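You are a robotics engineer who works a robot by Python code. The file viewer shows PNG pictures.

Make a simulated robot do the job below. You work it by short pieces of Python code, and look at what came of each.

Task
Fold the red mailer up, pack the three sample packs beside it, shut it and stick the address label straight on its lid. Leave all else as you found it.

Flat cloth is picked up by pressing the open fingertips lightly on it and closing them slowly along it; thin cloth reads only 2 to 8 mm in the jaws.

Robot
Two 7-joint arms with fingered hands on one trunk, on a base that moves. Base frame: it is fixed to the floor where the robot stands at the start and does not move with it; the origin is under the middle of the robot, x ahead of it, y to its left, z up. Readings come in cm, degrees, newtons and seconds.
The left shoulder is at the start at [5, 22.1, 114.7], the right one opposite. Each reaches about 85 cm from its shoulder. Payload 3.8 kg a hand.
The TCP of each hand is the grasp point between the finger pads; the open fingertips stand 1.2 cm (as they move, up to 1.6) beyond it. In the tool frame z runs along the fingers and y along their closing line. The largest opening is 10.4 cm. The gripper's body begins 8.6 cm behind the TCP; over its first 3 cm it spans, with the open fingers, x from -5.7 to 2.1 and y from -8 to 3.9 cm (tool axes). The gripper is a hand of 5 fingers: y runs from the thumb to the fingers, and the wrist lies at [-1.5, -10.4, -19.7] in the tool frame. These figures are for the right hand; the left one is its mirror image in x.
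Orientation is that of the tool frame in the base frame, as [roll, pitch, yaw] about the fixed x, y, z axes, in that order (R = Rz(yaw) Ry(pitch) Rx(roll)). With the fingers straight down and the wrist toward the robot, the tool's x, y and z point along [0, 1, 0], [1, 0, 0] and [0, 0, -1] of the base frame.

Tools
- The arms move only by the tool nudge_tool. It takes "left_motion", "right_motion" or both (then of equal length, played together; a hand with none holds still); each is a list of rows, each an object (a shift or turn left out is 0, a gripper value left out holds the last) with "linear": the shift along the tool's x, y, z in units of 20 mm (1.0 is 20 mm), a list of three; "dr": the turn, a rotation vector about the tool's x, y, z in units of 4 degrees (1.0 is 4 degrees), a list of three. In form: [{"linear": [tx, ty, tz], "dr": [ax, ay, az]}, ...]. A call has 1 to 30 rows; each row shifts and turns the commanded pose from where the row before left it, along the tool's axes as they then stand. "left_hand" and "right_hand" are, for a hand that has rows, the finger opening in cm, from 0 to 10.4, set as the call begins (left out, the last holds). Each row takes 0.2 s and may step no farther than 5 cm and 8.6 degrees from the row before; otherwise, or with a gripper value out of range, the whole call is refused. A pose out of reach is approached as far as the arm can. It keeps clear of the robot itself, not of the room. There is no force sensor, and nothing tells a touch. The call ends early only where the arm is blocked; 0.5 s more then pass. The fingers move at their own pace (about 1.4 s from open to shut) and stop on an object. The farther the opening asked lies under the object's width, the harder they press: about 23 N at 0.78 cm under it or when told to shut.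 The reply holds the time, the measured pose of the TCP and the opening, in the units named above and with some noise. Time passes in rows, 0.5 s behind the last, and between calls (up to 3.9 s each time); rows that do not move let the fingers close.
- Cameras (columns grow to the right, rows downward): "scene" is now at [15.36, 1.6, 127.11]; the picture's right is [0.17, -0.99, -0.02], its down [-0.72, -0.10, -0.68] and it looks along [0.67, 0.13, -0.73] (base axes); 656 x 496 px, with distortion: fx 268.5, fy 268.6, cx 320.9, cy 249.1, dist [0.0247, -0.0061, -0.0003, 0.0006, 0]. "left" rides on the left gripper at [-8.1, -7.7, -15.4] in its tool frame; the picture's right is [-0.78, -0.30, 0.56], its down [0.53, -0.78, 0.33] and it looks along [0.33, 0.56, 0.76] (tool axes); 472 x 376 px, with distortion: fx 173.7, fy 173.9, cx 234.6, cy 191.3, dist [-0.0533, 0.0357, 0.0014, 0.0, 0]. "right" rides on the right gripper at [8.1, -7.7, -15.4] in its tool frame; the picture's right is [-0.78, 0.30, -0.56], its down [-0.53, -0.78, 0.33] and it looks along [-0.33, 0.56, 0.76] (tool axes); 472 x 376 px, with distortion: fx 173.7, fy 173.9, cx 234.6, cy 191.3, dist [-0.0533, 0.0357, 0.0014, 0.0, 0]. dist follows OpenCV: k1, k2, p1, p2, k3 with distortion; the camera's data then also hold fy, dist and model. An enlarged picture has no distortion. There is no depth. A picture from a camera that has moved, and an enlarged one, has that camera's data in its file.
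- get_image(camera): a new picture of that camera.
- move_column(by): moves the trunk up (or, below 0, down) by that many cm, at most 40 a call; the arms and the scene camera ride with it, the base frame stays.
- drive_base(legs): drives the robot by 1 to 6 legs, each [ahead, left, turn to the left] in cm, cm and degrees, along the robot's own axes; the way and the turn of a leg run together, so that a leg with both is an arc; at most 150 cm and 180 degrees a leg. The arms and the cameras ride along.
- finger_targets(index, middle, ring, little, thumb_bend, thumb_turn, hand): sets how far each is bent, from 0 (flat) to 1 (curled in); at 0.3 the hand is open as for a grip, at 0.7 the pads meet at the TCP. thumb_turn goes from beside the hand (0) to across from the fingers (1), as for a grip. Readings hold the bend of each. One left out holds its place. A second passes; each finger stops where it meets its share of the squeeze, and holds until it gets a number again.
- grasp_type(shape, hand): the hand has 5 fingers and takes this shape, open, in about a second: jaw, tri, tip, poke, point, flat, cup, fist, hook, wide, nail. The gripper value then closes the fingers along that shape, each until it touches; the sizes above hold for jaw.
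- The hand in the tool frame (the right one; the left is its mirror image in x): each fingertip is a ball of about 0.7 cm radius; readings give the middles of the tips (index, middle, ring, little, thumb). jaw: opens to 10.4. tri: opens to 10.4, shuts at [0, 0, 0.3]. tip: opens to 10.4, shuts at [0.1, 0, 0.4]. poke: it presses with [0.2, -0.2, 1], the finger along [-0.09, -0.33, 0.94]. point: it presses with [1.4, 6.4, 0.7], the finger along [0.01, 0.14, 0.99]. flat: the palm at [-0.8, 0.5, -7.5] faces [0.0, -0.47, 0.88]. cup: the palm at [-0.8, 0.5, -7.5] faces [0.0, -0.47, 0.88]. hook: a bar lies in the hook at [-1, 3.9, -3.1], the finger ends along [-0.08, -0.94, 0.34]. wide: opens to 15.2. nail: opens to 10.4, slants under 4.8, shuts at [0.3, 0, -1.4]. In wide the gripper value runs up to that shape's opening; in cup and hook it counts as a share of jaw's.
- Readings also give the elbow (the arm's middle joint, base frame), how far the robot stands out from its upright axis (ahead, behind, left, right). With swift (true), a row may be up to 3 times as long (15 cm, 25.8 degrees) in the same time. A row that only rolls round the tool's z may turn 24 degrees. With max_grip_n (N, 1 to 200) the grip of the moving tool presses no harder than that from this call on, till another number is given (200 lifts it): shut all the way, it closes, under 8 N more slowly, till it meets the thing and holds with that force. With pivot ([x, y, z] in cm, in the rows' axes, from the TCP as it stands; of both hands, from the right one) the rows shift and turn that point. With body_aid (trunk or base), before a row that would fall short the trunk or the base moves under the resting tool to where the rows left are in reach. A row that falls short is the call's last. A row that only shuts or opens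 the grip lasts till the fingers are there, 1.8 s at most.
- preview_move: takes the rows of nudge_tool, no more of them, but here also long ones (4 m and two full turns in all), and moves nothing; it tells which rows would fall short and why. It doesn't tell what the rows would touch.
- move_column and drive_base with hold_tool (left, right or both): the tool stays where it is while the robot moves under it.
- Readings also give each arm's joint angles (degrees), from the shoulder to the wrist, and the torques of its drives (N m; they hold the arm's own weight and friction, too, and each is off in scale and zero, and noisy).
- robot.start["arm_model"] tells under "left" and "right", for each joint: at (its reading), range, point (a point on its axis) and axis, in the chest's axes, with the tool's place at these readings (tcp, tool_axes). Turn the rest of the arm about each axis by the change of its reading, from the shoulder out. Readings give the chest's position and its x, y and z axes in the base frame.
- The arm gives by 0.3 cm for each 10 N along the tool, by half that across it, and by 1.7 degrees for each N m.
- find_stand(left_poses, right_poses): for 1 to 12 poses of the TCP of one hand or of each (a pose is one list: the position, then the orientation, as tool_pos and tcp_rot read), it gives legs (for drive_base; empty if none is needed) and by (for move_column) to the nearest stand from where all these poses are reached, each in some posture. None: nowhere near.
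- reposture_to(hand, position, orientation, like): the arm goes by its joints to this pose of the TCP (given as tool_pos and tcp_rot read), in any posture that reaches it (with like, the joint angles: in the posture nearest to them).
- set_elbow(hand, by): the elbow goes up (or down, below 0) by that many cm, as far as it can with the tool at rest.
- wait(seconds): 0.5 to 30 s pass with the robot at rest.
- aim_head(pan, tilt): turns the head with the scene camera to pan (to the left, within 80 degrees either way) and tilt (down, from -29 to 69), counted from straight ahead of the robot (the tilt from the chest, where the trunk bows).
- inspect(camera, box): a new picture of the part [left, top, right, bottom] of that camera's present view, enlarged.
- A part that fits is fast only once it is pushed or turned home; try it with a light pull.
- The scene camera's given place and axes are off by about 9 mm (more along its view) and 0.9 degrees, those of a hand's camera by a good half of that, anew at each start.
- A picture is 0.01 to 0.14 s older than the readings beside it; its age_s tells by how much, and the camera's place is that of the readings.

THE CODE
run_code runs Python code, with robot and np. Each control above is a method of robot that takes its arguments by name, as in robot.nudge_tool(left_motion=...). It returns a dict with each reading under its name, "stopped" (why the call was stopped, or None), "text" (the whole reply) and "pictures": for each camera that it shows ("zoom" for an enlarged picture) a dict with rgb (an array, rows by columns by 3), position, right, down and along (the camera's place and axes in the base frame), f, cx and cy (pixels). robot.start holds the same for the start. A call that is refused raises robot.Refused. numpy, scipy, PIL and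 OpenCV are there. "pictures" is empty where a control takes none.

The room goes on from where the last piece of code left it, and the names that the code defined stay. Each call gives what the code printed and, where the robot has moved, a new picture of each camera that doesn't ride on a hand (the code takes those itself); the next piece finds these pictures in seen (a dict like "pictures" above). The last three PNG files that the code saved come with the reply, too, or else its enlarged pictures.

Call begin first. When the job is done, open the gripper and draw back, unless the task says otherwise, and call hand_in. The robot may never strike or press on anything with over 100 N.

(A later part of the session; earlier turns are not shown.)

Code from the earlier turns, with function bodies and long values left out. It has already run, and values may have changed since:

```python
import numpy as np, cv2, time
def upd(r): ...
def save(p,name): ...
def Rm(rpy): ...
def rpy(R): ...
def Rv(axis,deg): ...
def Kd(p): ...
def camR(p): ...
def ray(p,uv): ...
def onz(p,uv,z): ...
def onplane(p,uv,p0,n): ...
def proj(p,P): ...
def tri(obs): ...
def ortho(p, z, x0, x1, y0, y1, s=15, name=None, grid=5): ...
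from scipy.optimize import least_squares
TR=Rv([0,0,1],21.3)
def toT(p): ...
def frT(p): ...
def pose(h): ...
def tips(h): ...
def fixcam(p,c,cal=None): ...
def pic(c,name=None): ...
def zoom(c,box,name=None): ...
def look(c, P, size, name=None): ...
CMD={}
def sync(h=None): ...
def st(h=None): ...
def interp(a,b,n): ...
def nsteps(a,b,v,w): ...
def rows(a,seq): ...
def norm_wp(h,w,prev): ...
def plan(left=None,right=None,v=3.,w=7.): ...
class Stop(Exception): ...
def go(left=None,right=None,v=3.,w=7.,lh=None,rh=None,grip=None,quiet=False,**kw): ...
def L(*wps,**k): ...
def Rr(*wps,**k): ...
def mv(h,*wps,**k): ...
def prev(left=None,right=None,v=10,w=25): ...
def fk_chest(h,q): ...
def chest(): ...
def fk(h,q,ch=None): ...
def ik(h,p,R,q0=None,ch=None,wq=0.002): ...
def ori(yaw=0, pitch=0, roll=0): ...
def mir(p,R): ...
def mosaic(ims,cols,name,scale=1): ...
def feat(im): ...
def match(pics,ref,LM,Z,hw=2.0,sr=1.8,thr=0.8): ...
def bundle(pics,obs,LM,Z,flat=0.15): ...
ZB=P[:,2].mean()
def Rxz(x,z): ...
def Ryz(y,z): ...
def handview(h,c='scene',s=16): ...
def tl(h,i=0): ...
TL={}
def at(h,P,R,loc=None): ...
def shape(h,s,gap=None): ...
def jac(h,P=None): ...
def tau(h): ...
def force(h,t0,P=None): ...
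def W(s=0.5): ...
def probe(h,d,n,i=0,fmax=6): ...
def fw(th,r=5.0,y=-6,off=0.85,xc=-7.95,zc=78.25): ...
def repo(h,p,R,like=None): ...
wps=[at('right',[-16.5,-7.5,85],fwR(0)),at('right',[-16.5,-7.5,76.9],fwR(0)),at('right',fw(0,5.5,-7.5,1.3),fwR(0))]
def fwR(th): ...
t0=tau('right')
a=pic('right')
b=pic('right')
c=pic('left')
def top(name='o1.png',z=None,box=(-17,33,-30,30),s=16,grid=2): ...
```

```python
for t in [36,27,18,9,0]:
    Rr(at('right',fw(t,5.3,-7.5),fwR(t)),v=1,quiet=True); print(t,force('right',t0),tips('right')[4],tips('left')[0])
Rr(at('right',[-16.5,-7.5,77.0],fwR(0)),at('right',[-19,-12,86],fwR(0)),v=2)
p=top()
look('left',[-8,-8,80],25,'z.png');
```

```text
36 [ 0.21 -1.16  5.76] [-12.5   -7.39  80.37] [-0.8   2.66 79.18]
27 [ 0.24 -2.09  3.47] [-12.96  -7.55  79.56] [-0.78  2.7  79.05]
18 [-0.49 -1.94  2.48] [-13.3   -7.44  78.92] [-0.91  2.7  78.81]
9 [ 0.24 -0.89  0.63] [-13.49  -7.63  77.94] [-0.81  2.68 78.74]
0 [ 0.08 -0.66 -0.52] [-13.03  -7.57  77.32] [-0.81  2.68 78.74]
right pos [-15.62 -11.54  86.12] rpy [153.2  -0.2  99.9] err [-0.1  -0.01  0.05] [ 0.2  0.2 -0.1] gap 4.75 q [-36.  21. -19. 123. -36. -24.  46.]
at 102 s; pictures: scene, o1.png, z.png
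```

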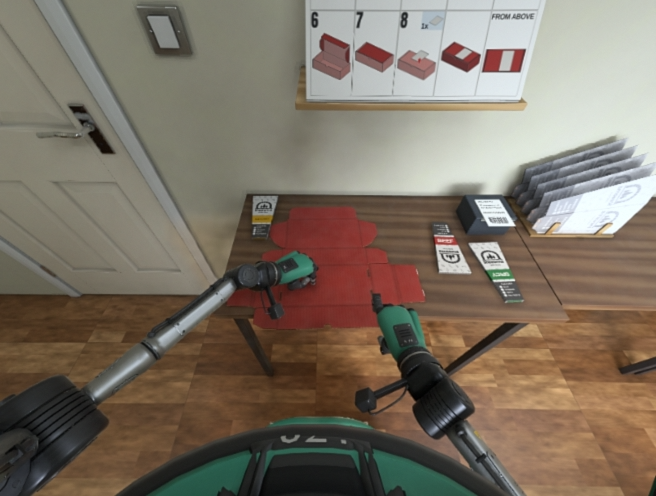

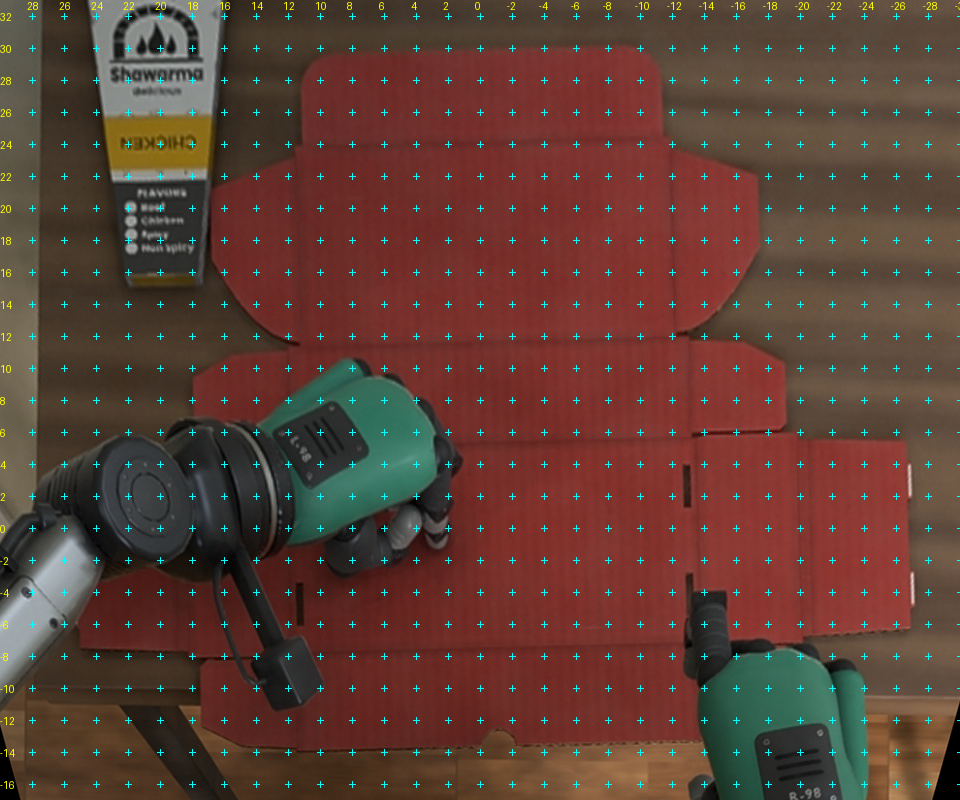

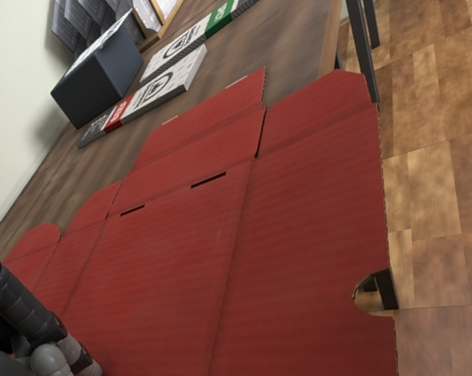

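```python
helper4=r'''
BX={'x':-1.1,'y':-0.65,'yaw':1.4,'z':78.25,'rx':0,'ry':0}
HA=6.45; HB=12.85
for k in ['front','back','lid','tuck','wingL','wingR','earFL','earFR','earBL','earBR','sideL','sideR','stripL','stripR','innerL','innerR']: BX[k]=0.
def Hm(R,t):
    M=np.eye(4); M[:3,:3]=R; M[:3,3]=t; return M
def hinge(p,ax,a):
    R=Rv(ax,a) if a else np.eye(3); p=np.array([p[0],p[1],0.]); return Hm(R,p-R@p)
def frames(b):
    F={'base':Hm(Rv([0,0,1],b['yaw']+1e-9)@Rv([0,1,0],b['ry']+1e-9)@Rv([1,0,0],b['rx']+1e-9),[b['x'],b['y'],b['z']])}
    F['front']=F['base']@hinge([-HA,0],[0,1,0],b['front'])
    F['back']=F['base']@hinge([HA,0],[0,-1,0],b['back'])
    F['lid']=F['back']@hinge([12.75,0],[0,-1,0],b['lid'])
    F['tuck']=F['lid']@hinge([25.2,0],[0,-1,0],b['tuck'])
    for s,n in ((1,'L'),(-1,'R')):
        F['wing'+n]=F['lid']@hinge([0,s*11.75],[s,0,0],b['wing'+n])
        F['earF'+n]=F['front']@hinge([0,s*12.55],[s,0,0],b['earF'+n])
        F['earB'+n]=F['back']@hinge([0,s*12.55],[s,0,0],b['earB'+n])
        F['side'+n]=F['base']@hinge([0,s*HB],[s,0,0],b['side'+n])
        F['strip'+n]=F['side'+n]@hinge([0,s*19.15],[s,0,0],b['strip'+n])
        F['inner'+n]=F['strip'+n]@hinge([0,s*19.9],[s,0,0],b['inner'+n])
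    return F
POLY={'base':[(-HA,-HB),(HA,-HB),(HA,HB),(-HA,HB)],
 'front':[(-HA,-12.55),(-12.75,-12.55),(-12.75,-1),(-11.6,0),(-12.75,1),(-12.75,12.55),(-HA,12.55)],
 'back':[(HA,-12.55),(12.75,-12.55),(12.75,12.55),(HA,12.55)],
 'lid':[(12.75,-11.75),(25.2,-11.75),(25.2,11.75),(12.75,11.75)],
 'tuck':[(25.2,-11.25),(29.2,-11.25),(30.5,-10.7),(31,-9.4),(31,9.4),(30.5,10.7),(29.2,11.25),(25.2,11.25)]}
for s,n in ((1,'L'),(-1,'R')):
    f=lambda l:[(x,s*y) for x,y in l]
    POLY['wing'+n]=f([(13,11.75),(13.3,13),(15,15),(18.4,17.1),(22.7,17.1),(24.6,11.75)])
    POLY['earF'+n]=f([(-6.7,12.55),(-6.7,18.1),(-7.1,18.5),(-10.9,18.5),(-12.3,16.1),(-12.55,12.55)])
    POLY['earB'+n]=f([(6.7,12.55),(6.7,18.1),(7.1,18.5),(11,18.5),(12.35,16.1),(12.55,12.55)])
    POLY['side'+n]=f([(-6.55,HB),(-6.55,19.15),(6.55,19.15),(6.55,HB)])
    POLY['strip'+n]=f([(-6.15,19.15),(-6.15,19.9),(6.15,19.9),(6.15,19.15)])
    POLY['inner'+n]=f([(-6.15,19.9),(-5.85,25.95),(-4.4,25.95),(-4.3,26.2),(-2.4,26.2),(-2.3,25.95),(2.3,25.95),(2.4,26.2),(4.3,26.2),(4.4,25.95),(5.85,25.95),(6.15,19.9)])
SLOTS=[[(a*2.05,s*11.98),(a*4.7,s*11.98),(a*4.7,s*12.43),(a*2.05,s*12.43)] for a in(1,-1) for s in(1,-1)]
def bp(panel,x,y,z=0,b=None,**kw):
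    b=dict(BX if b is None else b); b.update(kw); return (frames(b)[panel]@np.array([x,y,z,1.]))[:3]
def B(x,y,z=0): return bp('base',x,y,z)
def BR(): return Rv([0,0,1],BX['yaw']+1e-9)
def overlay(p,name=None,b=None,only=None,k=1):
    b=BX if b is None else b; F=frames(b); im=p['rgb'].copy()
    if k!=1: im=cv2.resize(im,None,fx=k,fy=k,interpolation=cv2.INTER_CUBIC)
    for n,poly in list(POLY.items())+[('base',s) for s in SLOTS]:
        if only and not any(n.startswith(o) for o in only): continue
        P=np.array([(F[n]@[x,y,0,1])[:3] for x,y in poly+poly[:1]])
        P=np.concatenate([np.linspace(P[i],P[i+1],6) for i in range(len(P)-1)])
        if ((P-p['position'])@p['along']).min()<2: continue
        uv=(proj(p,P)+0.5)*k-0.5
        if abs(uv).max()>5000: continue
        cv2.polylines(im,[(uv*16).astype(np.int32)],False,(0,255,255),1,cv2.LINE_AA,4)
    if name: save(im,name)
    return im
def fit(obs,keys,setit=True):
    # obs: (pic,uv,panel,x,y)
    def f(v):
        b=dict(BX); b.update(zip(keys,v)); F=frames(b)
        return np.concatenate([(proj(p,(F[n]@[x,y,0,1])[:3])[0]-uv)/p['f']*np.linalg.norm(p['position']-(F[n]@[x,y,0,1])[:3]) for p,uv,n,x,y in obs]+[(v-v0)*1e-4])
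    v0=np.array([BX[k] for k in keys],float)
    s=least_squares(f,v0); print(dict(zip(keys,s.x.round(2))),'res cm',s.fun[:2*len(obs)].round(2))
    if setit: BX.update(zip(keys,s.x))
def edgefit(pics,keys,panels,sr=(10,5,3),setit=True,slots=True):
    # fit outlines of the panels to red/not-red edges
    b=dict(BX)
    ims=[]
    for p in pics:
        f=p['rgb'].astype(np.float32)+3; a=(f[...,0]-f[...,1])/(f[...,0]+f[...,1]); ims.append(cv2.GaussianBlur(np.clip((a-0.22)/0.14,0,1),(0,0),0.8))
    from scipy.ndimage import map_coordinates
    for r in sr:
        F=frames(b); O=[]
        for p,im in zip(pics,ims):
            for n in panels:
                poly=np.array(POLY[n]+POLY[n][:1],float)
                for i in range(len(poly)-1):
                    Ln=np.linalg.norm(poly[i+1]-poly[i])
                    if Ln<1.5: continue
                    for t in np.linspace(0.15,0.85,max(2,int(Ln/1.0))):
                        q=poly[i]+(poly[i+1]-poly[i])*t; q2=q+(poly[i+1]-poly[i])*0.02
                        P=np.array([(F[n]@[*q,0,1])[:3],(F[n]@[*q2,0,1])[:3]])
                        if ((P-p['position'])@p['along']).min()<3: continue
                        uv=proj(p,P); d=uv[1]-uv[0]; d/=np.linalg.norm(d)+1e-9; nn=np.array([-d[1],d[0]])
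                        if not(r+3<uv[0,0]<im.shape[1]-r-3 and r+3<uv[0,1]<im.shape[0]-r-3): continue
                        ss=np.arange(-r-2,r+2.01,0.5); v=map_coordinates(im,[uv[0,1]+ss*nn[1],uv[0,0]+ss*nn[0]],order=1)
                        if abs(v[:3].mean()-v[-3:].mean())<0.7: continue
                        g=abs(np.diff(v)); 
                        if g.sum()>1.3: continue
                        O.append((p,uv[0]+nn*((ss[1:]-0.25)*g).sum()/g.sum(),nn,n,q))
        def f(v):
            bb=dict(b); bb.update(zip(keys,v)); F=frames(bb); out=[]
            for p in pics:
                oo=[o for o in O if o[0] is p]
                if not oo: continue
                uv=proj(p,[(F[o[3]]@[*o[4],0,1])[:3] for o in oo]); out.append(((uv-[o[1] for o in oo])*[o[2] for o in oo]).sum(1))
            return np.concatenate(out+[(v-v0)*0.01])
        v0=np.array([b[k] for k in keys],float)
        s=least_squares(f,v0,loss='cauchy',f_scale=1.5); b.update(zip(keys,s.x))
    print({k:round(float(b[k]),2) for k in keys},'n',len(O),'med px',np.median(abs(s.fun[:len(O)])).round(2))
    if setit: BX.update(b)
'''
open('h4.py','w').write(helper4); exec(helper4)
edgefit([p],['x','y','yaw','front'],list(POLY)); overlay(p,'z.png')
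shape('right','point')
def fwR(th): return BR()@ori(5,np.interp(th,[0,30,90,135],[68,62,45,30]))
def fwP(th,r=5.0,y=-2.5): return bp('front',-HA-r,y,-0.85,front=th)
wps=[at('right',B(-17,-4,8),fwR(40)),at('right',B(-15.5,-2.5,-1.6),fwR(0))]
prev(right=wps+[at('right',fwP(t),fwR(t)) for t in range(0,136,15)])
q=None
for w in wps+[at('right',fwP(t),fwR(t)) for t in range(0,136,45)]: q,e=ik('right',*w,q0=q); print(q,e)
```

```text
{'x': -1.0, 'y': -0.75, 'yaw': 1.51, 'front': 4.39} n 149 med px 0.48
right point [[1.43, 6.34, -0.02], [-1.0, -0.68, -5.73], [-2.48, -0.95, -6.3], [-3.69, -1.0, -6.71], [1.78, 3.08, -2.69]] 0.0
right hand would fall short: row 2, 3, 4, 5, 6, 7, 8, 9, 10, 11 (row 2: the arm would meet the robot's body; short by 4.2 cm and 15.0 degrees; another posture of the arm reaches the last pose; with body_aid the robot looks for a place from which the rows are in reach)
right fingertips at the last pose, as now bent (base frame): [[46.1, 18.9, 82.3], [39.3, 12.6, 83.8], [39.6, 11.1, 84.2], [39.9, 9.9, 84.5], [42.2, 17.3, 83.1]]
[-39.97 -14.33  -1.89  85.16 -20.01  51.38   2.01] 0.001963260944481943
[  1.66 -10.97   5.27  11.08 -14.08  91.05  -8.42] 0.9093968362662826
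[  5.55 -11.19   6.24  10.94 -14.41  87.52  -8.04] 0.8101229137965597
[ 10.46 -12.02   5.9    3.   -11.38  87.87 -10.09] 5.469533217669798
[ 13.94 -13.67   5.15   3.    -6.96  78.34 -12.24] 11.09941289754614
[ 19.76 -15.73   5.15   3.     0.76  60.85 -17.98] 14.892639307457564
at 105 s; pictures: scene, z.png
```

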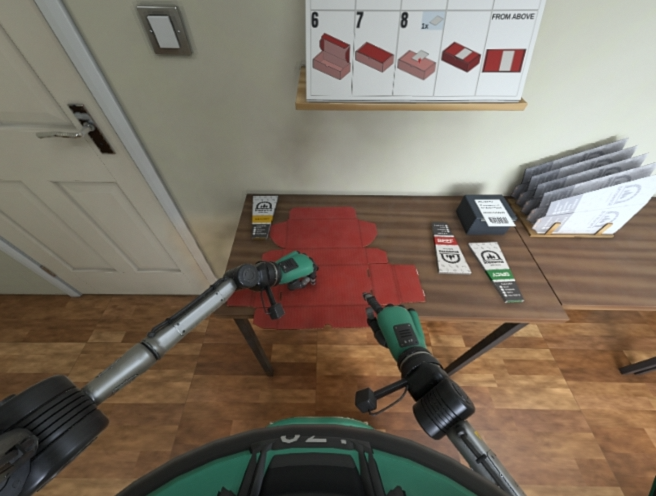

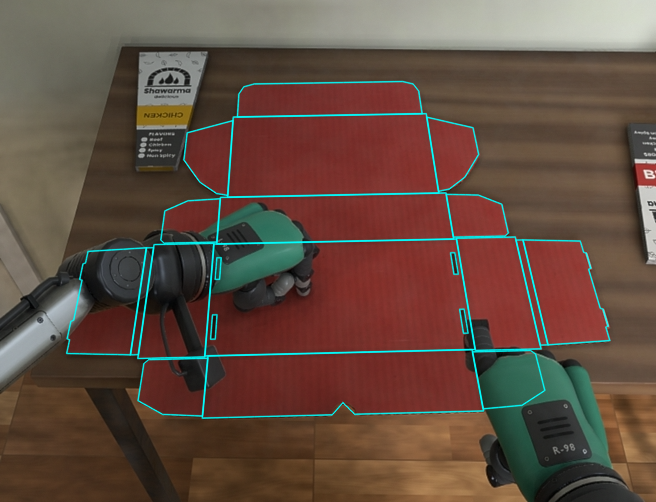

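```python
L(CMD['left'][0]+[0,0,10],v=2)
Rr(([-16,-16,92],ori(20,30)))
r=upd(robot.drive_base(legs=[[-7,0,0]],hold_tool='both')); print(r['stopped'])
r=upd(robot.move_column(by=-12,hold_tool='both')); print(r['stopped']); st(); sync(); print(chest())
upd(robot.aim_head(pan=0,tilt=38))
def fwR(th): return BR()@ori(20,np.interp(th,[0,30,90,135],[68,62,45,30]))
wps=[at('right',B(-17,-4,8),fwR(40)),at('right',B(-15.5,-2.5,-1.6),fwR(0))]
prev(right=wps+[at('right',fwP(t),fwR(t)) for t in range(0,136,15)])
for w in wps+[at('right',fwP(t),fwR(t)) for t in range(0,136,45)]: print(ik('right',*w))
```

```text
left pos [-1.12  3.25 88.88] rpy [160.7  -0.2  34.8] err [-0.15 -0.05  0.32] [-0.1 -0.3 -0.2] gap 0.01 q [ 20.  28. -40.  94.  59. -39. -31.]
right pos [-16.19 -15.89  92.15] rpy [150.   -0.2 109.6] err [-0.19  0.11  0.15] [ 0.2  0.1 -0.4] gap 0.0 q [-42.  43.  -9. 133. -24. -18.  51.]
None
None
left pos [-1.05  3.11 88.92] rpy [160.7  -0.2  34.8] err [-0.09 -0.19  0.36] [-0.1 -0.3 -0.2] gap 0.01 q [ 36.  26. -38.  92.  61. -50. -26.]
right pos [-16.17 -15.73  92.34] rpy [150.1  -0.2 110.3] err [-0.17  0.27  0.34] [0.2 0.2 0.3] gap 0.0 q [-24.  60.  -8. 142.  -4. -34.  52.]
(array([-56.83,   1.22, 121.63]), array([[ 1.  , -0.  ,  0.08],
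       [ 0.  ,  1.  ,  0.  ],
       [-0.08,  0.  ,  1.  ]]))
right hand would fall short: row 3, 4, 5, 6, 7, 8 (row 3: the arm would meet the robot's body; short by 3.8 cm and 3.0 degrees; another posture of the arm reaches the last pose; with body_aid the robot looks for a place from which the rows are in reach)
right fingertips at the last pose, as now bent (base frame): [[46.1, 18.9, 82.2], [41.2, 11.1, 83.6], [41.9, 9.7, 84.1], [42.5, 8.6, 84.4], [42.8, 16.4, 82.9]]
(array([  -2.36,   49.01,  -61.42,  107.75, -107.77,  -52.87,  133.59]), np.float64(0.0032410515483777473))
(array([-14.08,   4.21, -16.09,  66.43,  -5.97,  57.53,   3.33]), np.float64(0.003293163557944356))
(array([ -8.82,   3.62, -15.84,  64.35,  -6.26,  54.52,   4.83]), np.float64(0.0034181510180825323))
(array([-19.43,   6.58, -14.46,  90.56, -11.45,  29.34,  10.53]), np.float64(0.002016152104166787))
(array([-17.9 ,  12.94, -17.69, 105.4 , -24.32,   1.99,  28.97]), np.float64(0.0016184648758385538))
(array([ -0.38,  30.31, -33.34, 109.2 , -14.49, -25.99,  40.24]), np.float64(0.0007118574721094621))
at 113 s; pictures: scene
```

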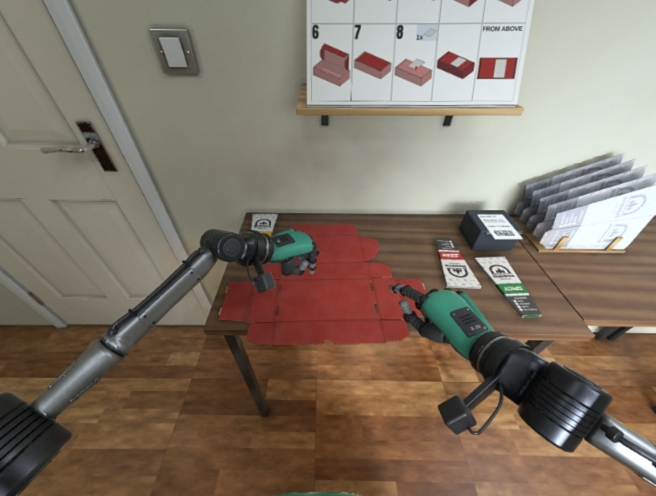

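```python
repo('right',*at('right',B(-17,-8,8),fwR(20)),like=[-25,20,-25,95,-15,42,5])
wps=[at('right',B(-15.5,-2.5,-1.6),fwR(0))]
prev(right=wps+[at('right',fwP(t),fwR(t)) for t in range(0,136,15)])
shape('left','jaw')
RLh=BR()@ori(-90,0)
prev(left=[(B(-1,0,8),RLh),(B(-1,-1,1),RLh)])
print(ik('left',B(-1,-1,1),RLh))
```

```text
right pos [-19.76 -11.48  80.42] rpy [116.1   0.2 111.5] err [ 0.07  0.07 -0.12] [-0.2  0.  -0. ] gap 0.0 q [-32.  16. -11. 103.  -2.  37.   8.]
right hand would fall short: row 1, 2, 3, 4, 5, 6, 7 (row 1: the arm would meet the robot's body; short by 2.0 cm and 1.0 degrees; another posture of the arm reaches the last pose; with body_aid the robot looks for a place from which the rows are in reach)
right fingertips at the last pose, as now bent (base frame): [[46.1, 18.9, 82.4], [41.2, 11.1, 83.8], [41.8, 9.7, 84.2], [42.4, 8.6, 84.5], [42.8, 16.4, 83.1]]
left jaw [[-0.58, 5.4, 0.43], [1.12, 5.88, 0.42], [2.7, 5.9, 0.02], [4.31, 5.71, -1.84], [-0.03, -5.97, 0.1]] 9.74
every row is in reach
left fingertips at the last pose, as now bent (base frame): [[49.3, 16.1, 78.8], [51.0, 16.3, 78.8], [52.5, 16.9, 79.2], [53.9, 17.8, 81.1], [45.4, 26.9, 79.1]]
(array([ 52.3 ,   5.12, -46.33,  51.51,  68.45, -69.  , -65.04]), np.float64(0.0020419674955953525))
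at 117 s; pictures: scene
```

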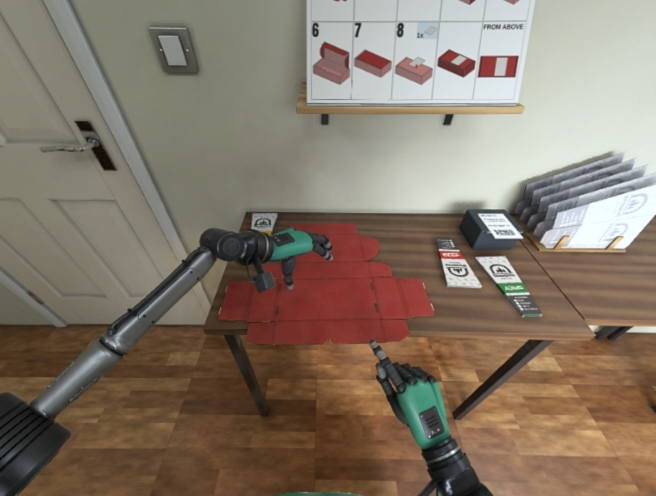

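```python
for yaw in (30,40,50):
  for roll in (0,-30):
    def fwR(th): return BR()@ori(yaw,np.interp(th,[0,30,90,135],[68,62,45,30]))@Rv([0,0.14,0.99],roll+1e-6)
    wps=[at('right',B(-15.5,-3.5,-1.6),fwR(0))]
    print(yaw,roll,fwR(0)[:,0]); prev(right=wps+[at('right',fwP(t),fwR(t)) for t in range(0,136,15)])
```

```text
30 0 [-0.52  0.85  0.  ]
every row is in reach
right fingertips at the last pose, as now bent (base frame): [[46.1, 18.9, 82.4], [42.6, 10.4, 83.8], [43.5, 9.1, 84.2], [44.3, 8.1, 84.5], [43.3, 15.9, 83.1]]
30 -30 [-0.56  0.68 -0.49]
every row is in reach
right fingertips at the last pose, as now bent (base frame): [[46.1, 18.9, 82.3], [45.8, 10.0, 85.0], [46.9, 9.3, 85.9], [47.9, 8.8, 86.6], [44.5, 15.1, 83.2]]
40 0 [-0.66  0.75  0.  ]
every row is in reach
right fingertips at the last pose, as now bent (base frame): [[46.1, 18.9, 82.3], [44.1, 9.9, 83.8], [45.3, 8.8, 84.2], [46.2, 8.0, 84.5], [43.8, 15.4, 83.1]]
40 -30 [-0.66  0.57 -0.49]
every row is in reach
right fingertips at the last pose, as now bent (base frame): [[46.1, 18.9, 82.4], [47.3, 10.1, 85.1], [48.6, 9.6, 86.0], [49.6, 9.3, 86.6], [45.2, 14.9, 83.2]]
50 0 [-0.78  0.62  0.  ]
every row is in reach
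right fingertips at the last pose, as now bent (base frame): [[46.1, 18.9, 82.4], [45.8, 9.7, 83.8], [47.0, 8.8, 84.2], [48.1, 8.2, 84.5], [44.5, 15.1, 83.1]]
50 -30 [-0.75  0.44 -0.49]
every row is in reach
right fingertips at the last pose, as now bent (base frame): [[46.1, 18.9, 82.4], [48.9, 10.4, 85.0], [50.2, 10.1, 85.9], [51.3, 10.0, 86.6], [45.9, 14.8, 83.2]]
at 121 s; pictures: scene
```

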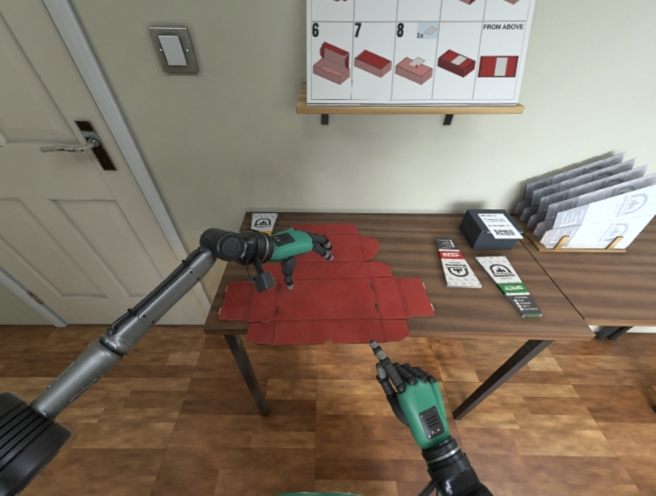

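```python
def fwR(th): return BR()@ori(30,np.interp(th,[0,30,90,135],[68,62,45,30]))
L((B(-0.3,-1.5,8),RLh),(B(-0.3,-1.5,1.8),RLh),v=2); print(tips('left'))
probe('left',[0,0,-0.25],8,fmax=18); print(tips('left'))
p=top(None); edgefit([p],['x','y','yaw'],list(POLY)); overlay(p,'z.png');
```

```text
left pos [-1.23 -2.3  79.91] rpy [180.    0.1   1.4] err [ 0.04 -0.04 -0.14] [-0.   0.1 -0.1] gap 9.74 q [ 56.   5. -50.  49.  72. -68. -65.]
[[-1.69 -8.03 79.59]
 [ 0.03 -8.15 79.49]
 [ 1.61 -8.13 79.89]
 [ 3.22 -7.9  81.74]
 [-1.41  3.67 79.81]]
cmd [-1.27 -2.26 79.8 ] err [0.03 0.1  0.04] tip [-1.7  -7.89 79.52] loc [-0.6   5.72  0.32] F [0. 0. 0.]
cmd [-1.27 -2.26 79.55] err [0.08 0.05 0.13] tip [-1.62 -7.94 79.35] loc [-0.6   5.72  0.32] F [0.2 0.2 0.4]
cmd [-1.27 -2.26 79.3 ] err [0.03 0.07 0.16] tip [-1.68 -7.93 79.16] loc [-0.6   5.72  0.32] F [ 0.3 -0.3 -2.4]
cmd [-1.27 -2.26 79.05] err [0.01 0.04 0.37] tip [-1.7  -7.95 79.15] loc [-0.6   5.72  0.32] F [-1.1 -0.  -5.9]
cmd [-1.27 -2.26 78.8 ] err [-0.    0.03  0.5 ] tip [-1.71 -7.97 79.08] loc [-0.6   5.72  0.32] F [-0.6 -1.3 -9.2]
cmd [-1.27 -2.26 78.55] err [ 0.03 -0.    0.69] tip [-1.68 -8.01 79.06] loc [-0.6   5.72  0.32] F [  0.4  -2.5 -13.6]
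cmd [-1.27 -2.26 78.3 ] err [0.09 0.02 0.84] tip [-1.62 -7.99 78.98] loc [-0.6   5.72  0.32] F [  0.6  -2.4 -16. ]
cmd [-1.27 -2.26 78.05] err [0.13 0.12 1.21] tip [-1.58 -7.88 79.09] loc [-0.6   5.72  0.32] F [  1.9  -5.5 -22.7]
[[-1.58 -7.88 79.09]
 [-0.02 -8.   79.04]
 [ 1.72 -7.97 79.43]
 [ 3.3  -7.69 81.3 ]
 [-1.26  3.65 78.94]]
{'x': -1.01, 'y': -0.82, 'yaw': 1.51} n 157 med px 0.31
at 134 s; pictures: scene, z.png
```

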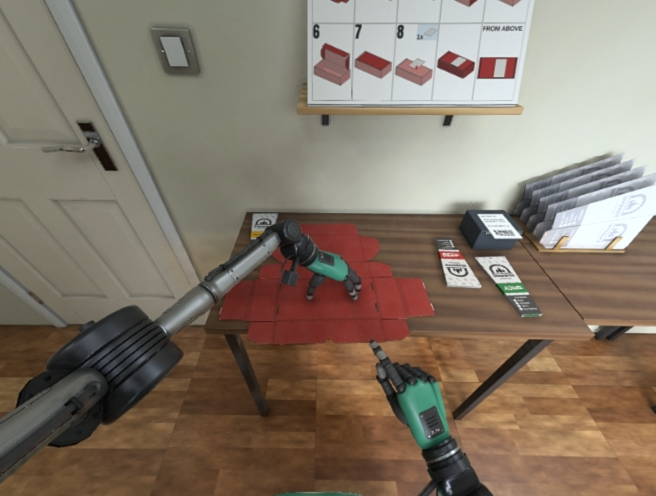

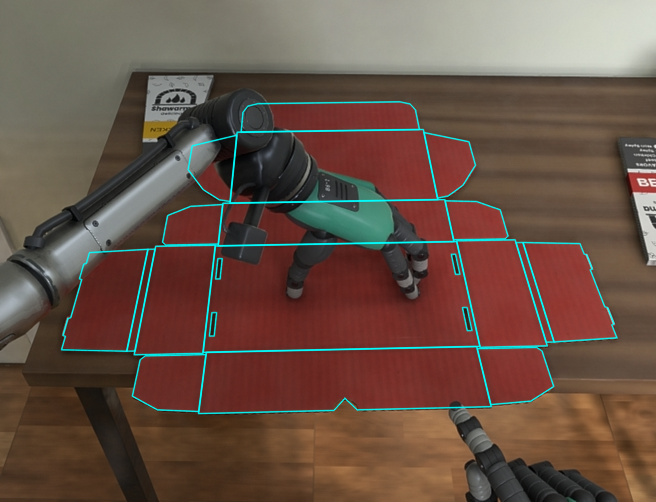

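```python
def fwP(th,r=5.0,y=-3): return bp('front',-HA-r,y,-0.85,front=th)
Rr(at('right',B(-15.5,-5,-1.6),fwR(0)),at('right',B(-11.5,-3,-1.6),fwR(0)),v=2); t0=tau('right')
def wall_angle(h='right',i=0):
    P=BR().T@(tips(h)[i]-B(-HA,0,0)); r=np.hypot(P[0],P[2]); return np.degrees(np.arctan2(P[2],-P[0])+np.arcsin(0.82/r)), r
for t in range(0,91,15):
    Rr(at('right',fwP(t-7.5),fwR(t-7.5)),at('right',fwP(t),fwR(t)),v=1,quiet=True); print(t,np.round(wall_angle(),1),force('right',t0,tips('right')[0]),tl('right'),tips('left')[[0,4]].ravel())
p=look('scene',B(0,0,2),60); overlay(p,'z.png',b=dict(BX,front=wall_angle()[0])); pic('left','l.png');
```

```text
right pos [-13.82  -6.54  70.72] rpy [112.1   0.1 121.2] err [-0.13  0.04 -0.04] [-0.1  0.  -0.3] gap 0.0 q [ -3.  12. -22.  60.  -6.  57.  13.]
0 [0.3 5.2] [ 0.65  0.54 -0.25] [ 1.43  6.34 -0.02] [-1.63 -7.92 79.1  -1.27  3.62 78.95]
15 [8.3 5.1] [ 0.12 -0.26  3.52] [1.37 5.91 0.17] [-1.62 -7.93 79.11 -1.26  3.6  78.96]
30 [22.4  5. ] [ 2.24 -0.43  6.25] [1.37 5.91 0.17] [-1.63 -8.01 79.1  -1.29  3.52 78.93]
45 [40.8  4.7] [-0.28 -1.28  7.61] [1.39 6.21 0.01] [-1.6  -8.02 79.12 -1.26  3.51 78.95]
60 [59.4  5. ] [ 0.36 -1.93  7.54] [ 1.38  6.34 -0.01] [-1.61 -7.82 79.13 -1.23  3.71 79.02]
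75 [71.4  5.3] [ 1.03 -6.78  5.48] [ 1.51  6.36 -0.12] [-1.5  -8.05 79.07 -1.18  3.49 78.98]
90 [85.7  5.2] [ 1.8  -8.25  4.84] [1.38 6.34 0.02] [-1.47 -8.06 79.12 -1.15  3.48 78.99]
at 151 s; pictures: scene, z.png, l.png
```

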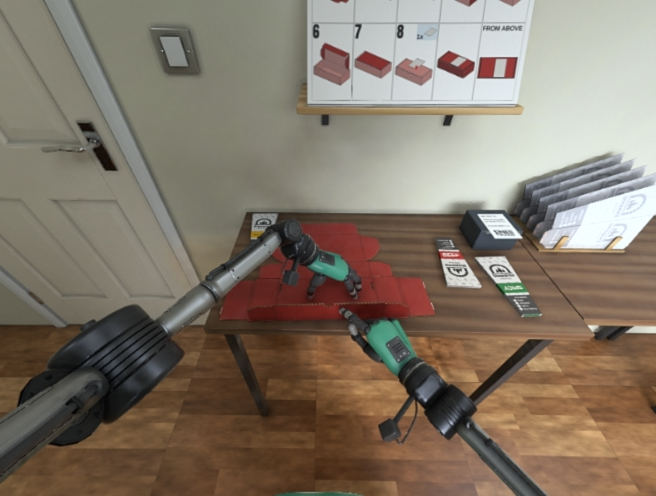

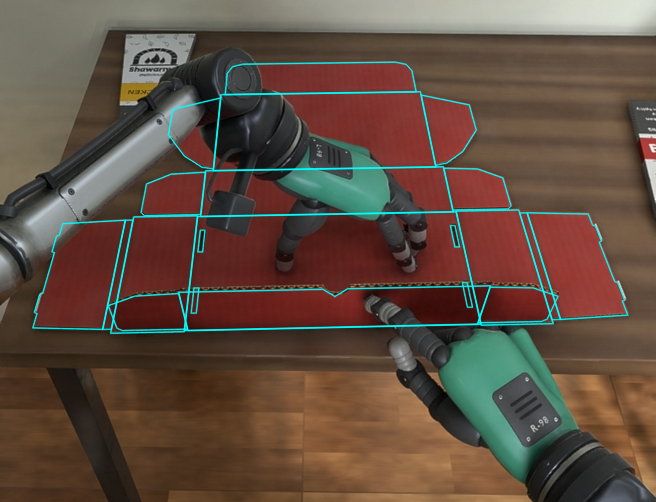

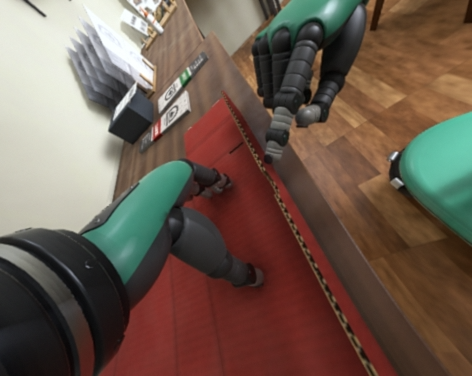

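```python
R90=fwR(90); t1=tau('right')
for t in [80,70,60,50,40]:
    Rr(at('right',fwP(t),R90),v=1,quiet=True); print(t,np.round(wall_angle(),1),force('right',t1,tips('right')[0]))
Rr(CMD['right'][0]+[-3,-1,0],v=1,quiet=True)
W(1)
p=look('scene',B(0,0,2),60); a=pic('left'); mosaic([p,a],2,'z.png')
```

```text
80 [80.3  5.1] [-3.31  2.16 -1.04]
70 [72.   5.2] [-6.21  1.8  -0.99]
60 [61.8  5. ] [-7.43  2.3  -0.85]
50 [50.7  4.8] [-8.21  1.57 -0.68]
40 [42.3  5. ] [-8.38  1.92 -0.8 ]
at 162 s; pictures: scene, z.png
```

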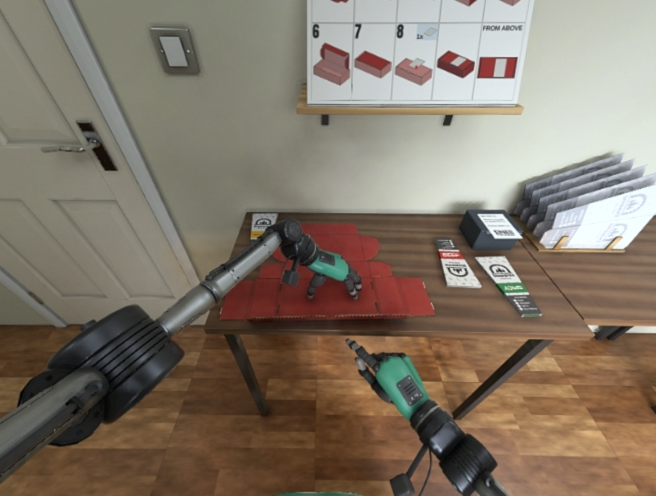

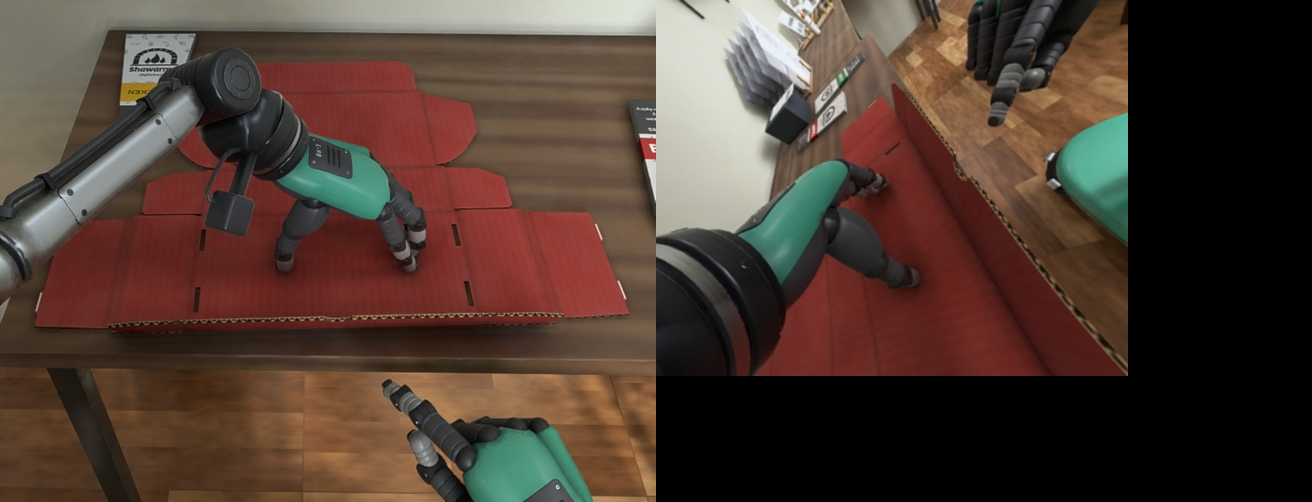

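```python
fit([(p,(324,319),'front',-12.75,1),(p,(352,317),'front',-12.75,-1),(a,(300,163),'front',-12.75,-1),(a,(311,178),'front',-12.75,1)],['front'])
mosaic([overlay(p),overlay(a)],2,'z.png')
```

```text
{'front': np.float64(65.31)} res cm [-0.06 -0.24 -0.27 -0.12 -0.07 -0.49  0.24 -0.08]
at 162 s; pictures: z.png
```

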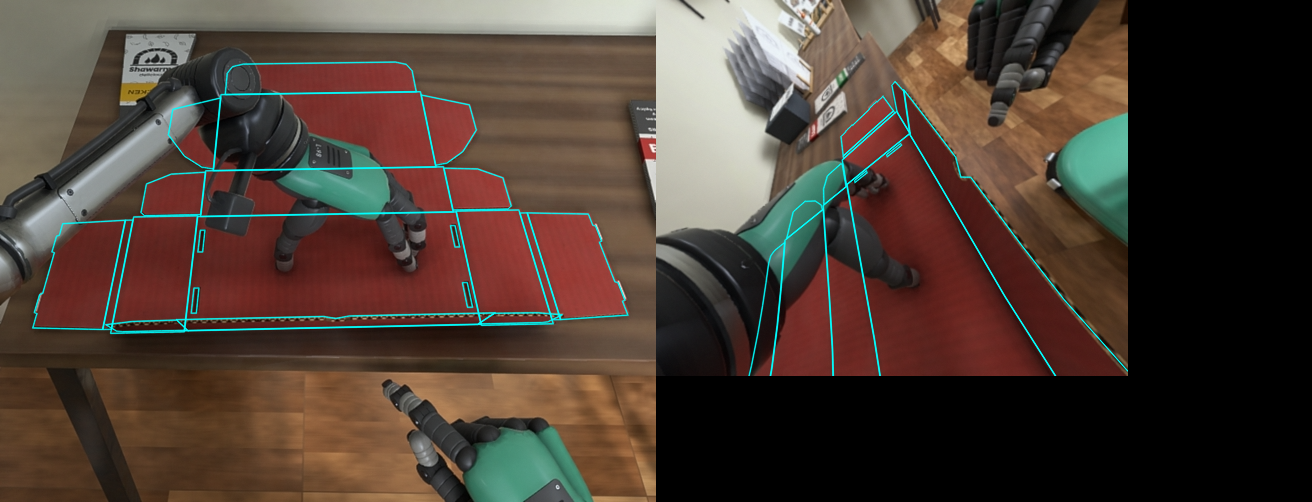

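```python
Rr((B(-12,-20,14),ori(40,25)))
shape('right','nail',4.7); TL['right']=tl('right',4)
Rn=BR()@ori(75,7)
prev(right=[at('right',B(0,-27.8,6),Rn),at('right',B(0,-27.8,1),Rn)])
print(ik('right',*at('right',B(0,-27.8,1),Rn)))
```

```text
right pos [-12.49 -21.08  92.1 ] rpy [154.9   0.2 130. ] err [-0.01  0.05 -0.15] [-0.1 -0.2  0. ] gap 9.61 q [ 16.  89. -40. 124.  84.  -5. -13.]
right nail [[0.12, 2.96, -1.4], [-0.87, -0.39, -4.7], [-2.5, -0.67, -5.48], [-3.62, -0.74, -6.05], [0.12, -3.15, -1.39]] 4.47
every row is in reach
right fingertips at the last pose, as now bent (base frame): [[58.3, 3.0, 80.0], [59.8, -0.6, 82.9], [61.5, -0.8, 83.6], [62.6, -0.8, 84.2], [59.2, -3.0, 79.3]]
(array([ 53.8 ,  33.07, -45.77,  40.27, 100.27, -71.96, -91.29]), np.float64(0.006528503556321774))
at 171 s; pictures: scene
```

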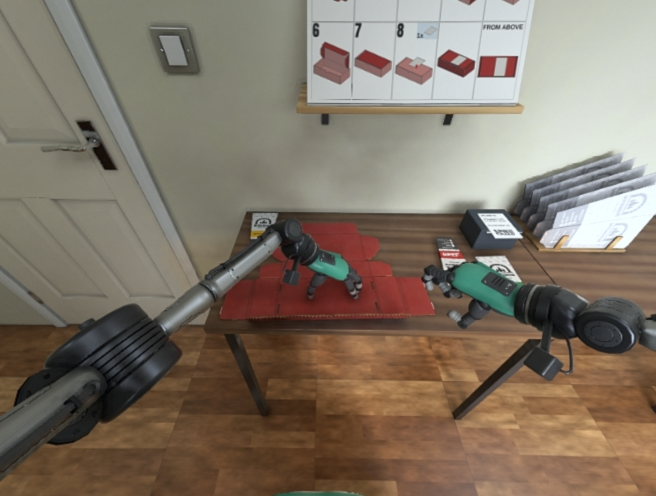

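```python
Rr(at('right',B(0,-27.6,6),Rn),at('right',B(0,-27.6,1.4),Rn),v=2)
probe('right',[0,0,-0.15],8,i=4,fmax=2.5)
print(tips('right'))
look('right',tips('right')[4],12,'z.png'); look('scene',tips('right')[4],15,'z2.png');
```

```text
right pos [  0.62 -25.14  78.65] rpy [173.1  -0.1 166.4] err [ 0.02  0.09 -0.  ] [-0.1  0.1 -0.1] gap 4.47 q [ 53.  34. -45.  42. 100. -72. -90.]
cmd [  0.6  -25.23  78.5 ] err [ 0.07 -0.02 -0.06] tip [ -0.22 -28.42  79.44] loc [ 0.12 -3.15 -1.39] F [0. 0. 0.]
cmd [  0.6  -25.23  78.35] err [-0.02 -0.09  0.08] tip [ -0.31 -28.49  79.43] loc [ 0.12 -3.15 -1.39] F [-0.3 -0.1 -0.2]
cmd [  0.6  -25.23  78.2 ] err [ 0.15  0.04 -0.  ] tip [ -0.14 -28.37  79.2 ] loc [ 0.12 -3.15 -1.39] F [-0.4 -0.8 -0. ]
cmd [  0.6  -25.23  78.05] err [ 0.13 -0.08  0.01] tip [ -0.16 -28.49  79.06] loc [ 0.12 -3.15 -1.39] F [ 0.2  0.3 -1.2]
cmd [  0.6  -25.23  77.9 ] err [-0.04 -0.04 -0.23] tip [ -0.34 -28.44  78.67] loc [ 0.12 -3.15 -1.39] F [-0.  -0.1 -0.5]
cmd [  0.6  -25.23  77.75] err [ 0.12 -0.06 -0.1 ] tip [ -0.17 -28.46  78.66] loc [ 0.12 -3.15 -1.39] F [-0.3  0.3 -1.6]
cmd [  0.6  -25.23  77.6 ] err [ 0.18 -0.04  0.05] tip [ -0.11 -28.44  78.66] loc [ 0.12 -3.15 -1.39] F [ 0.1  0.7 -3.4]
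[[  1.32 -22.54  79.39]
 [  1.4  -26.38  82.27]
 [  2.9  -27.12  83.02]
 [  3.95 -27.52  83.58]
 [ -0.11 -28.44  78.66]]
at 184 s; pictures: scene, z.png, z2.png
```

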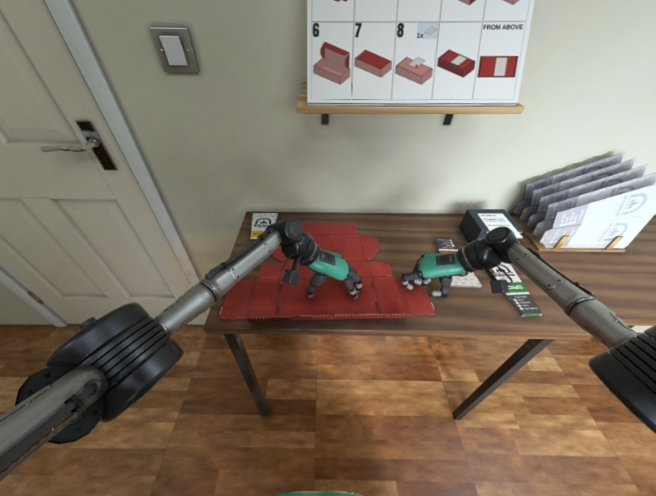

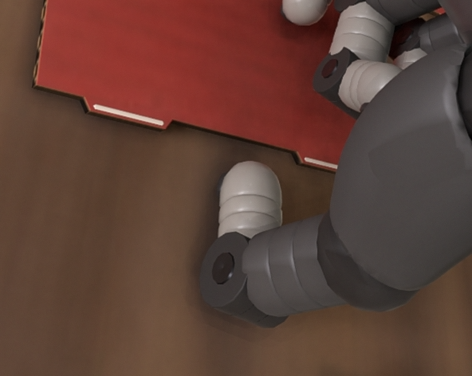

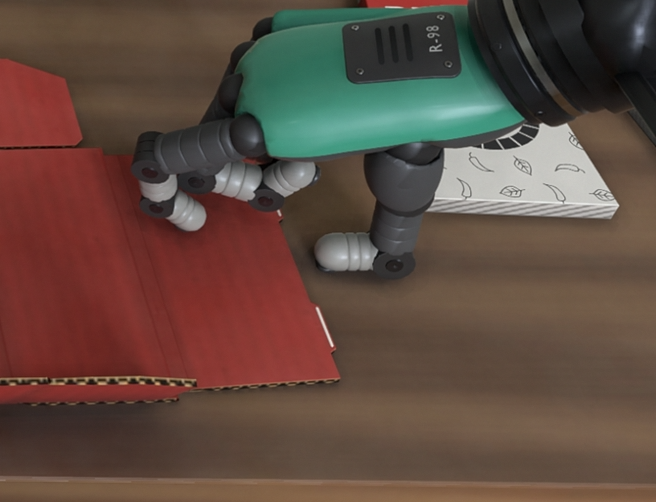

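```python
probe('right',BR()@[0,0.3,0],8,i=4,fmax=7)
look('right',tips('right')[4],12,'z.png'); look('scene',tips('right')[4],15,'z2.png');
```

```text
cmd [  0.59 -24.93  77.6 ] err [ 0.18 -0.06  0.18] tip [ -0.04 -28.21  78.86] loc [ 0.03 -3.17 -1.46] F [0. 0. 0.]
cmd [  0.59 -24.63  77.6 ] err [ 0.02 -0.07  0.1 ] tip [ -0.22 -27.79  78.72] loc [ 0.08 -3.05 -1.39] F [-0.7 -0.9  0.5]
cmd [  0.58 -24.33  77.6 ] err [ 0.06 -0.12  0.08] tip [ -0.15 -27.65  78.66] loc [ 0.02 -3.16 -1.36] F [-0.7 -0.6  0.3]
cmd [  0.57 -24.03  77.6 ] err [ 0.02 -0.2   0.14] tip [ -0.21 -27.43  78.72] loc [ 0.02 -3.16 -1.36] F [-0.5  3.  -0.3]
cmd [  0.56 -23.73  77.6 ] err [ 0.05 -0.46  0.17] tip [ -0.22 -27.46  78.8 ] loc [ 0.04 -3.23 -1.41] F [ 0.1  7.3 -2.7]
at 193 s; pictures: scene, z.png, z2.png
```

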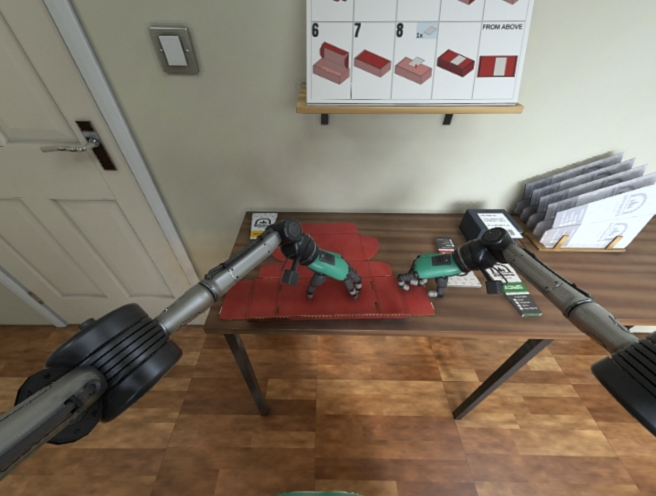

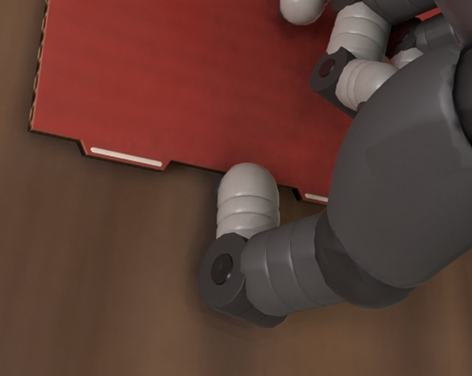

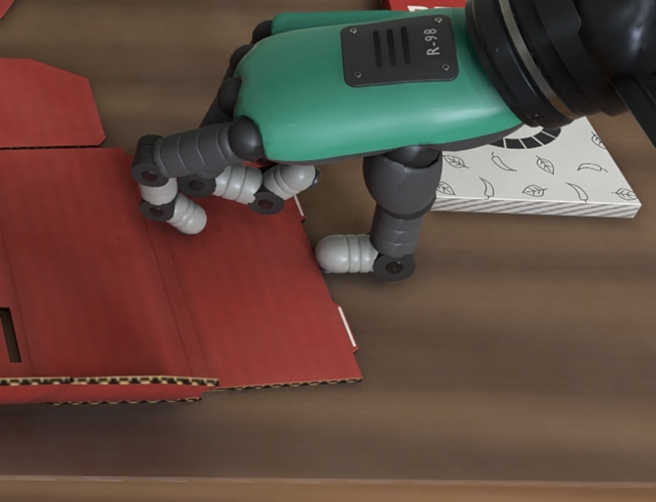

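```python
t0=tau('right'); ims=[]
for k in range(4):
    Rr(CMD['right'][0]+[0,0.05,0.3],quiet=True); print(tips('right')[[4,0]].ravel(),force('right',t0))
    if k%2: ims.append(look('scene',[-2,-25,78.5],15))
mosaic(ims,2,'z2.png'); look('right',tips('right')[4],12,'z.png');
```

```text
[ -0.44 -27.51  78.81   0.91 -21.51  79.53] [-0.65  2.63  3.04]
[ -0.34 -27.29  79.01   1.02 -21.37  79.76] [-1.03  2.82  4.84]
[ -0.44 -27.34  79.35   0.94 -21.49  80.08] [-0.89  3.99  4.48]
[ -0.41 -27.24  79.85   0.99 -21.46  80.52] [-0.71  2.8   3.99]
at 202 s; pictures: scene, z2.png, z.png
```

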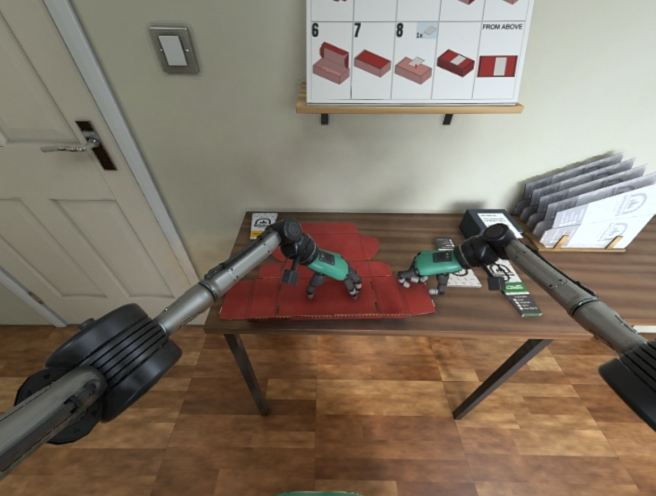

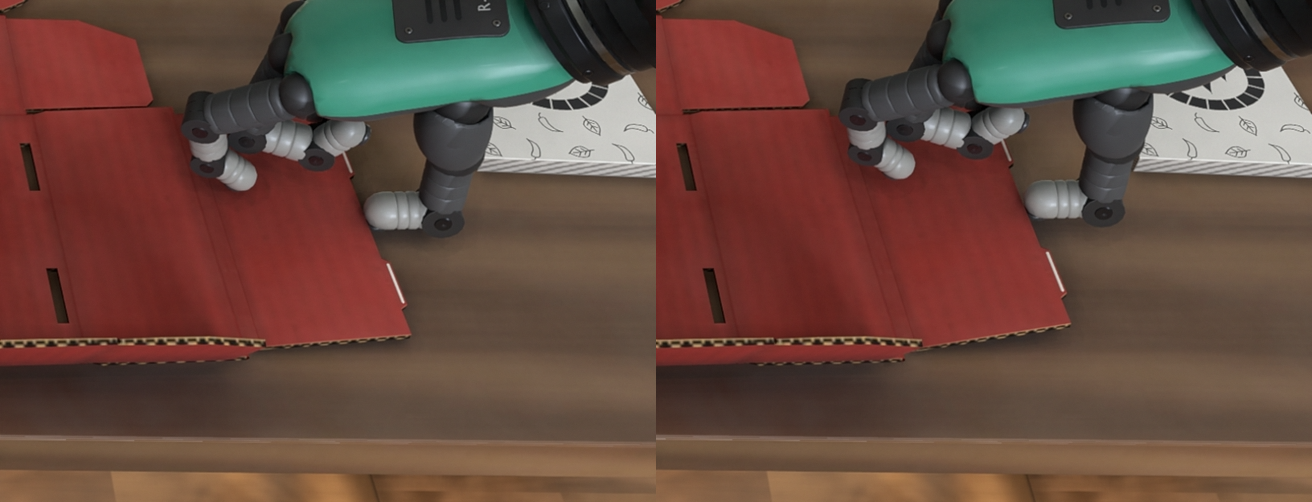

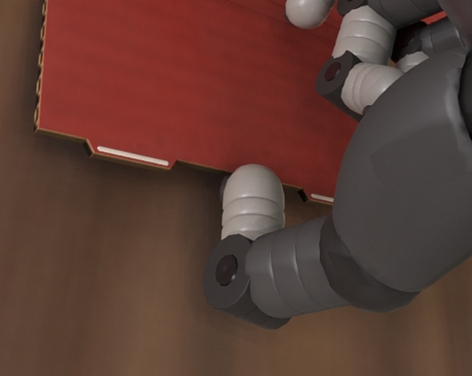

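```python
def prebend_pt(s,th,rad=6.1,x=0.0):
    t=np.radians(th); return B(x,s*(19.4+rad*np.cos(t)+0.5),rad*np.sin(t)+0.55)
print(prebend_pt(-1,10), CMD['right'][0]+CMD['right'][1]@TL['right'])
ims=[]
for th in [20,30,45,60]:
    Rr(at('right',prebend_pt(-1,th-5),Rn),at('right',prebend_pt(-1,th),Rn),v=0.7,quiet=True); print(th,tips('right')[4]-prebend_pt(-1,th),force('right',t0))
    ims.append(look('scene',[-2,-22,80],20))
mosaic(ims,2,'z2.png'); look('right',tips('right')[4],16,'z.png');
```

```text
[ -0.33 -26.72  79.86] [ -0.32 -26.71  79.8 ]
20 [ 0.05 -0.73  0.35] [0.69 3.94 2.41]
30 [-0.05 -0.47  0.28] [1.36 3.54 0.25]
45 [ 0.05 -0.28  0.42] [ 1.54 -0.   -1.94]
60 [ 0.12 -0.05  0.48] [ 4.09 -2.84 -3.56]
at 215 s; pictures: scene, z2.png, z.png
```

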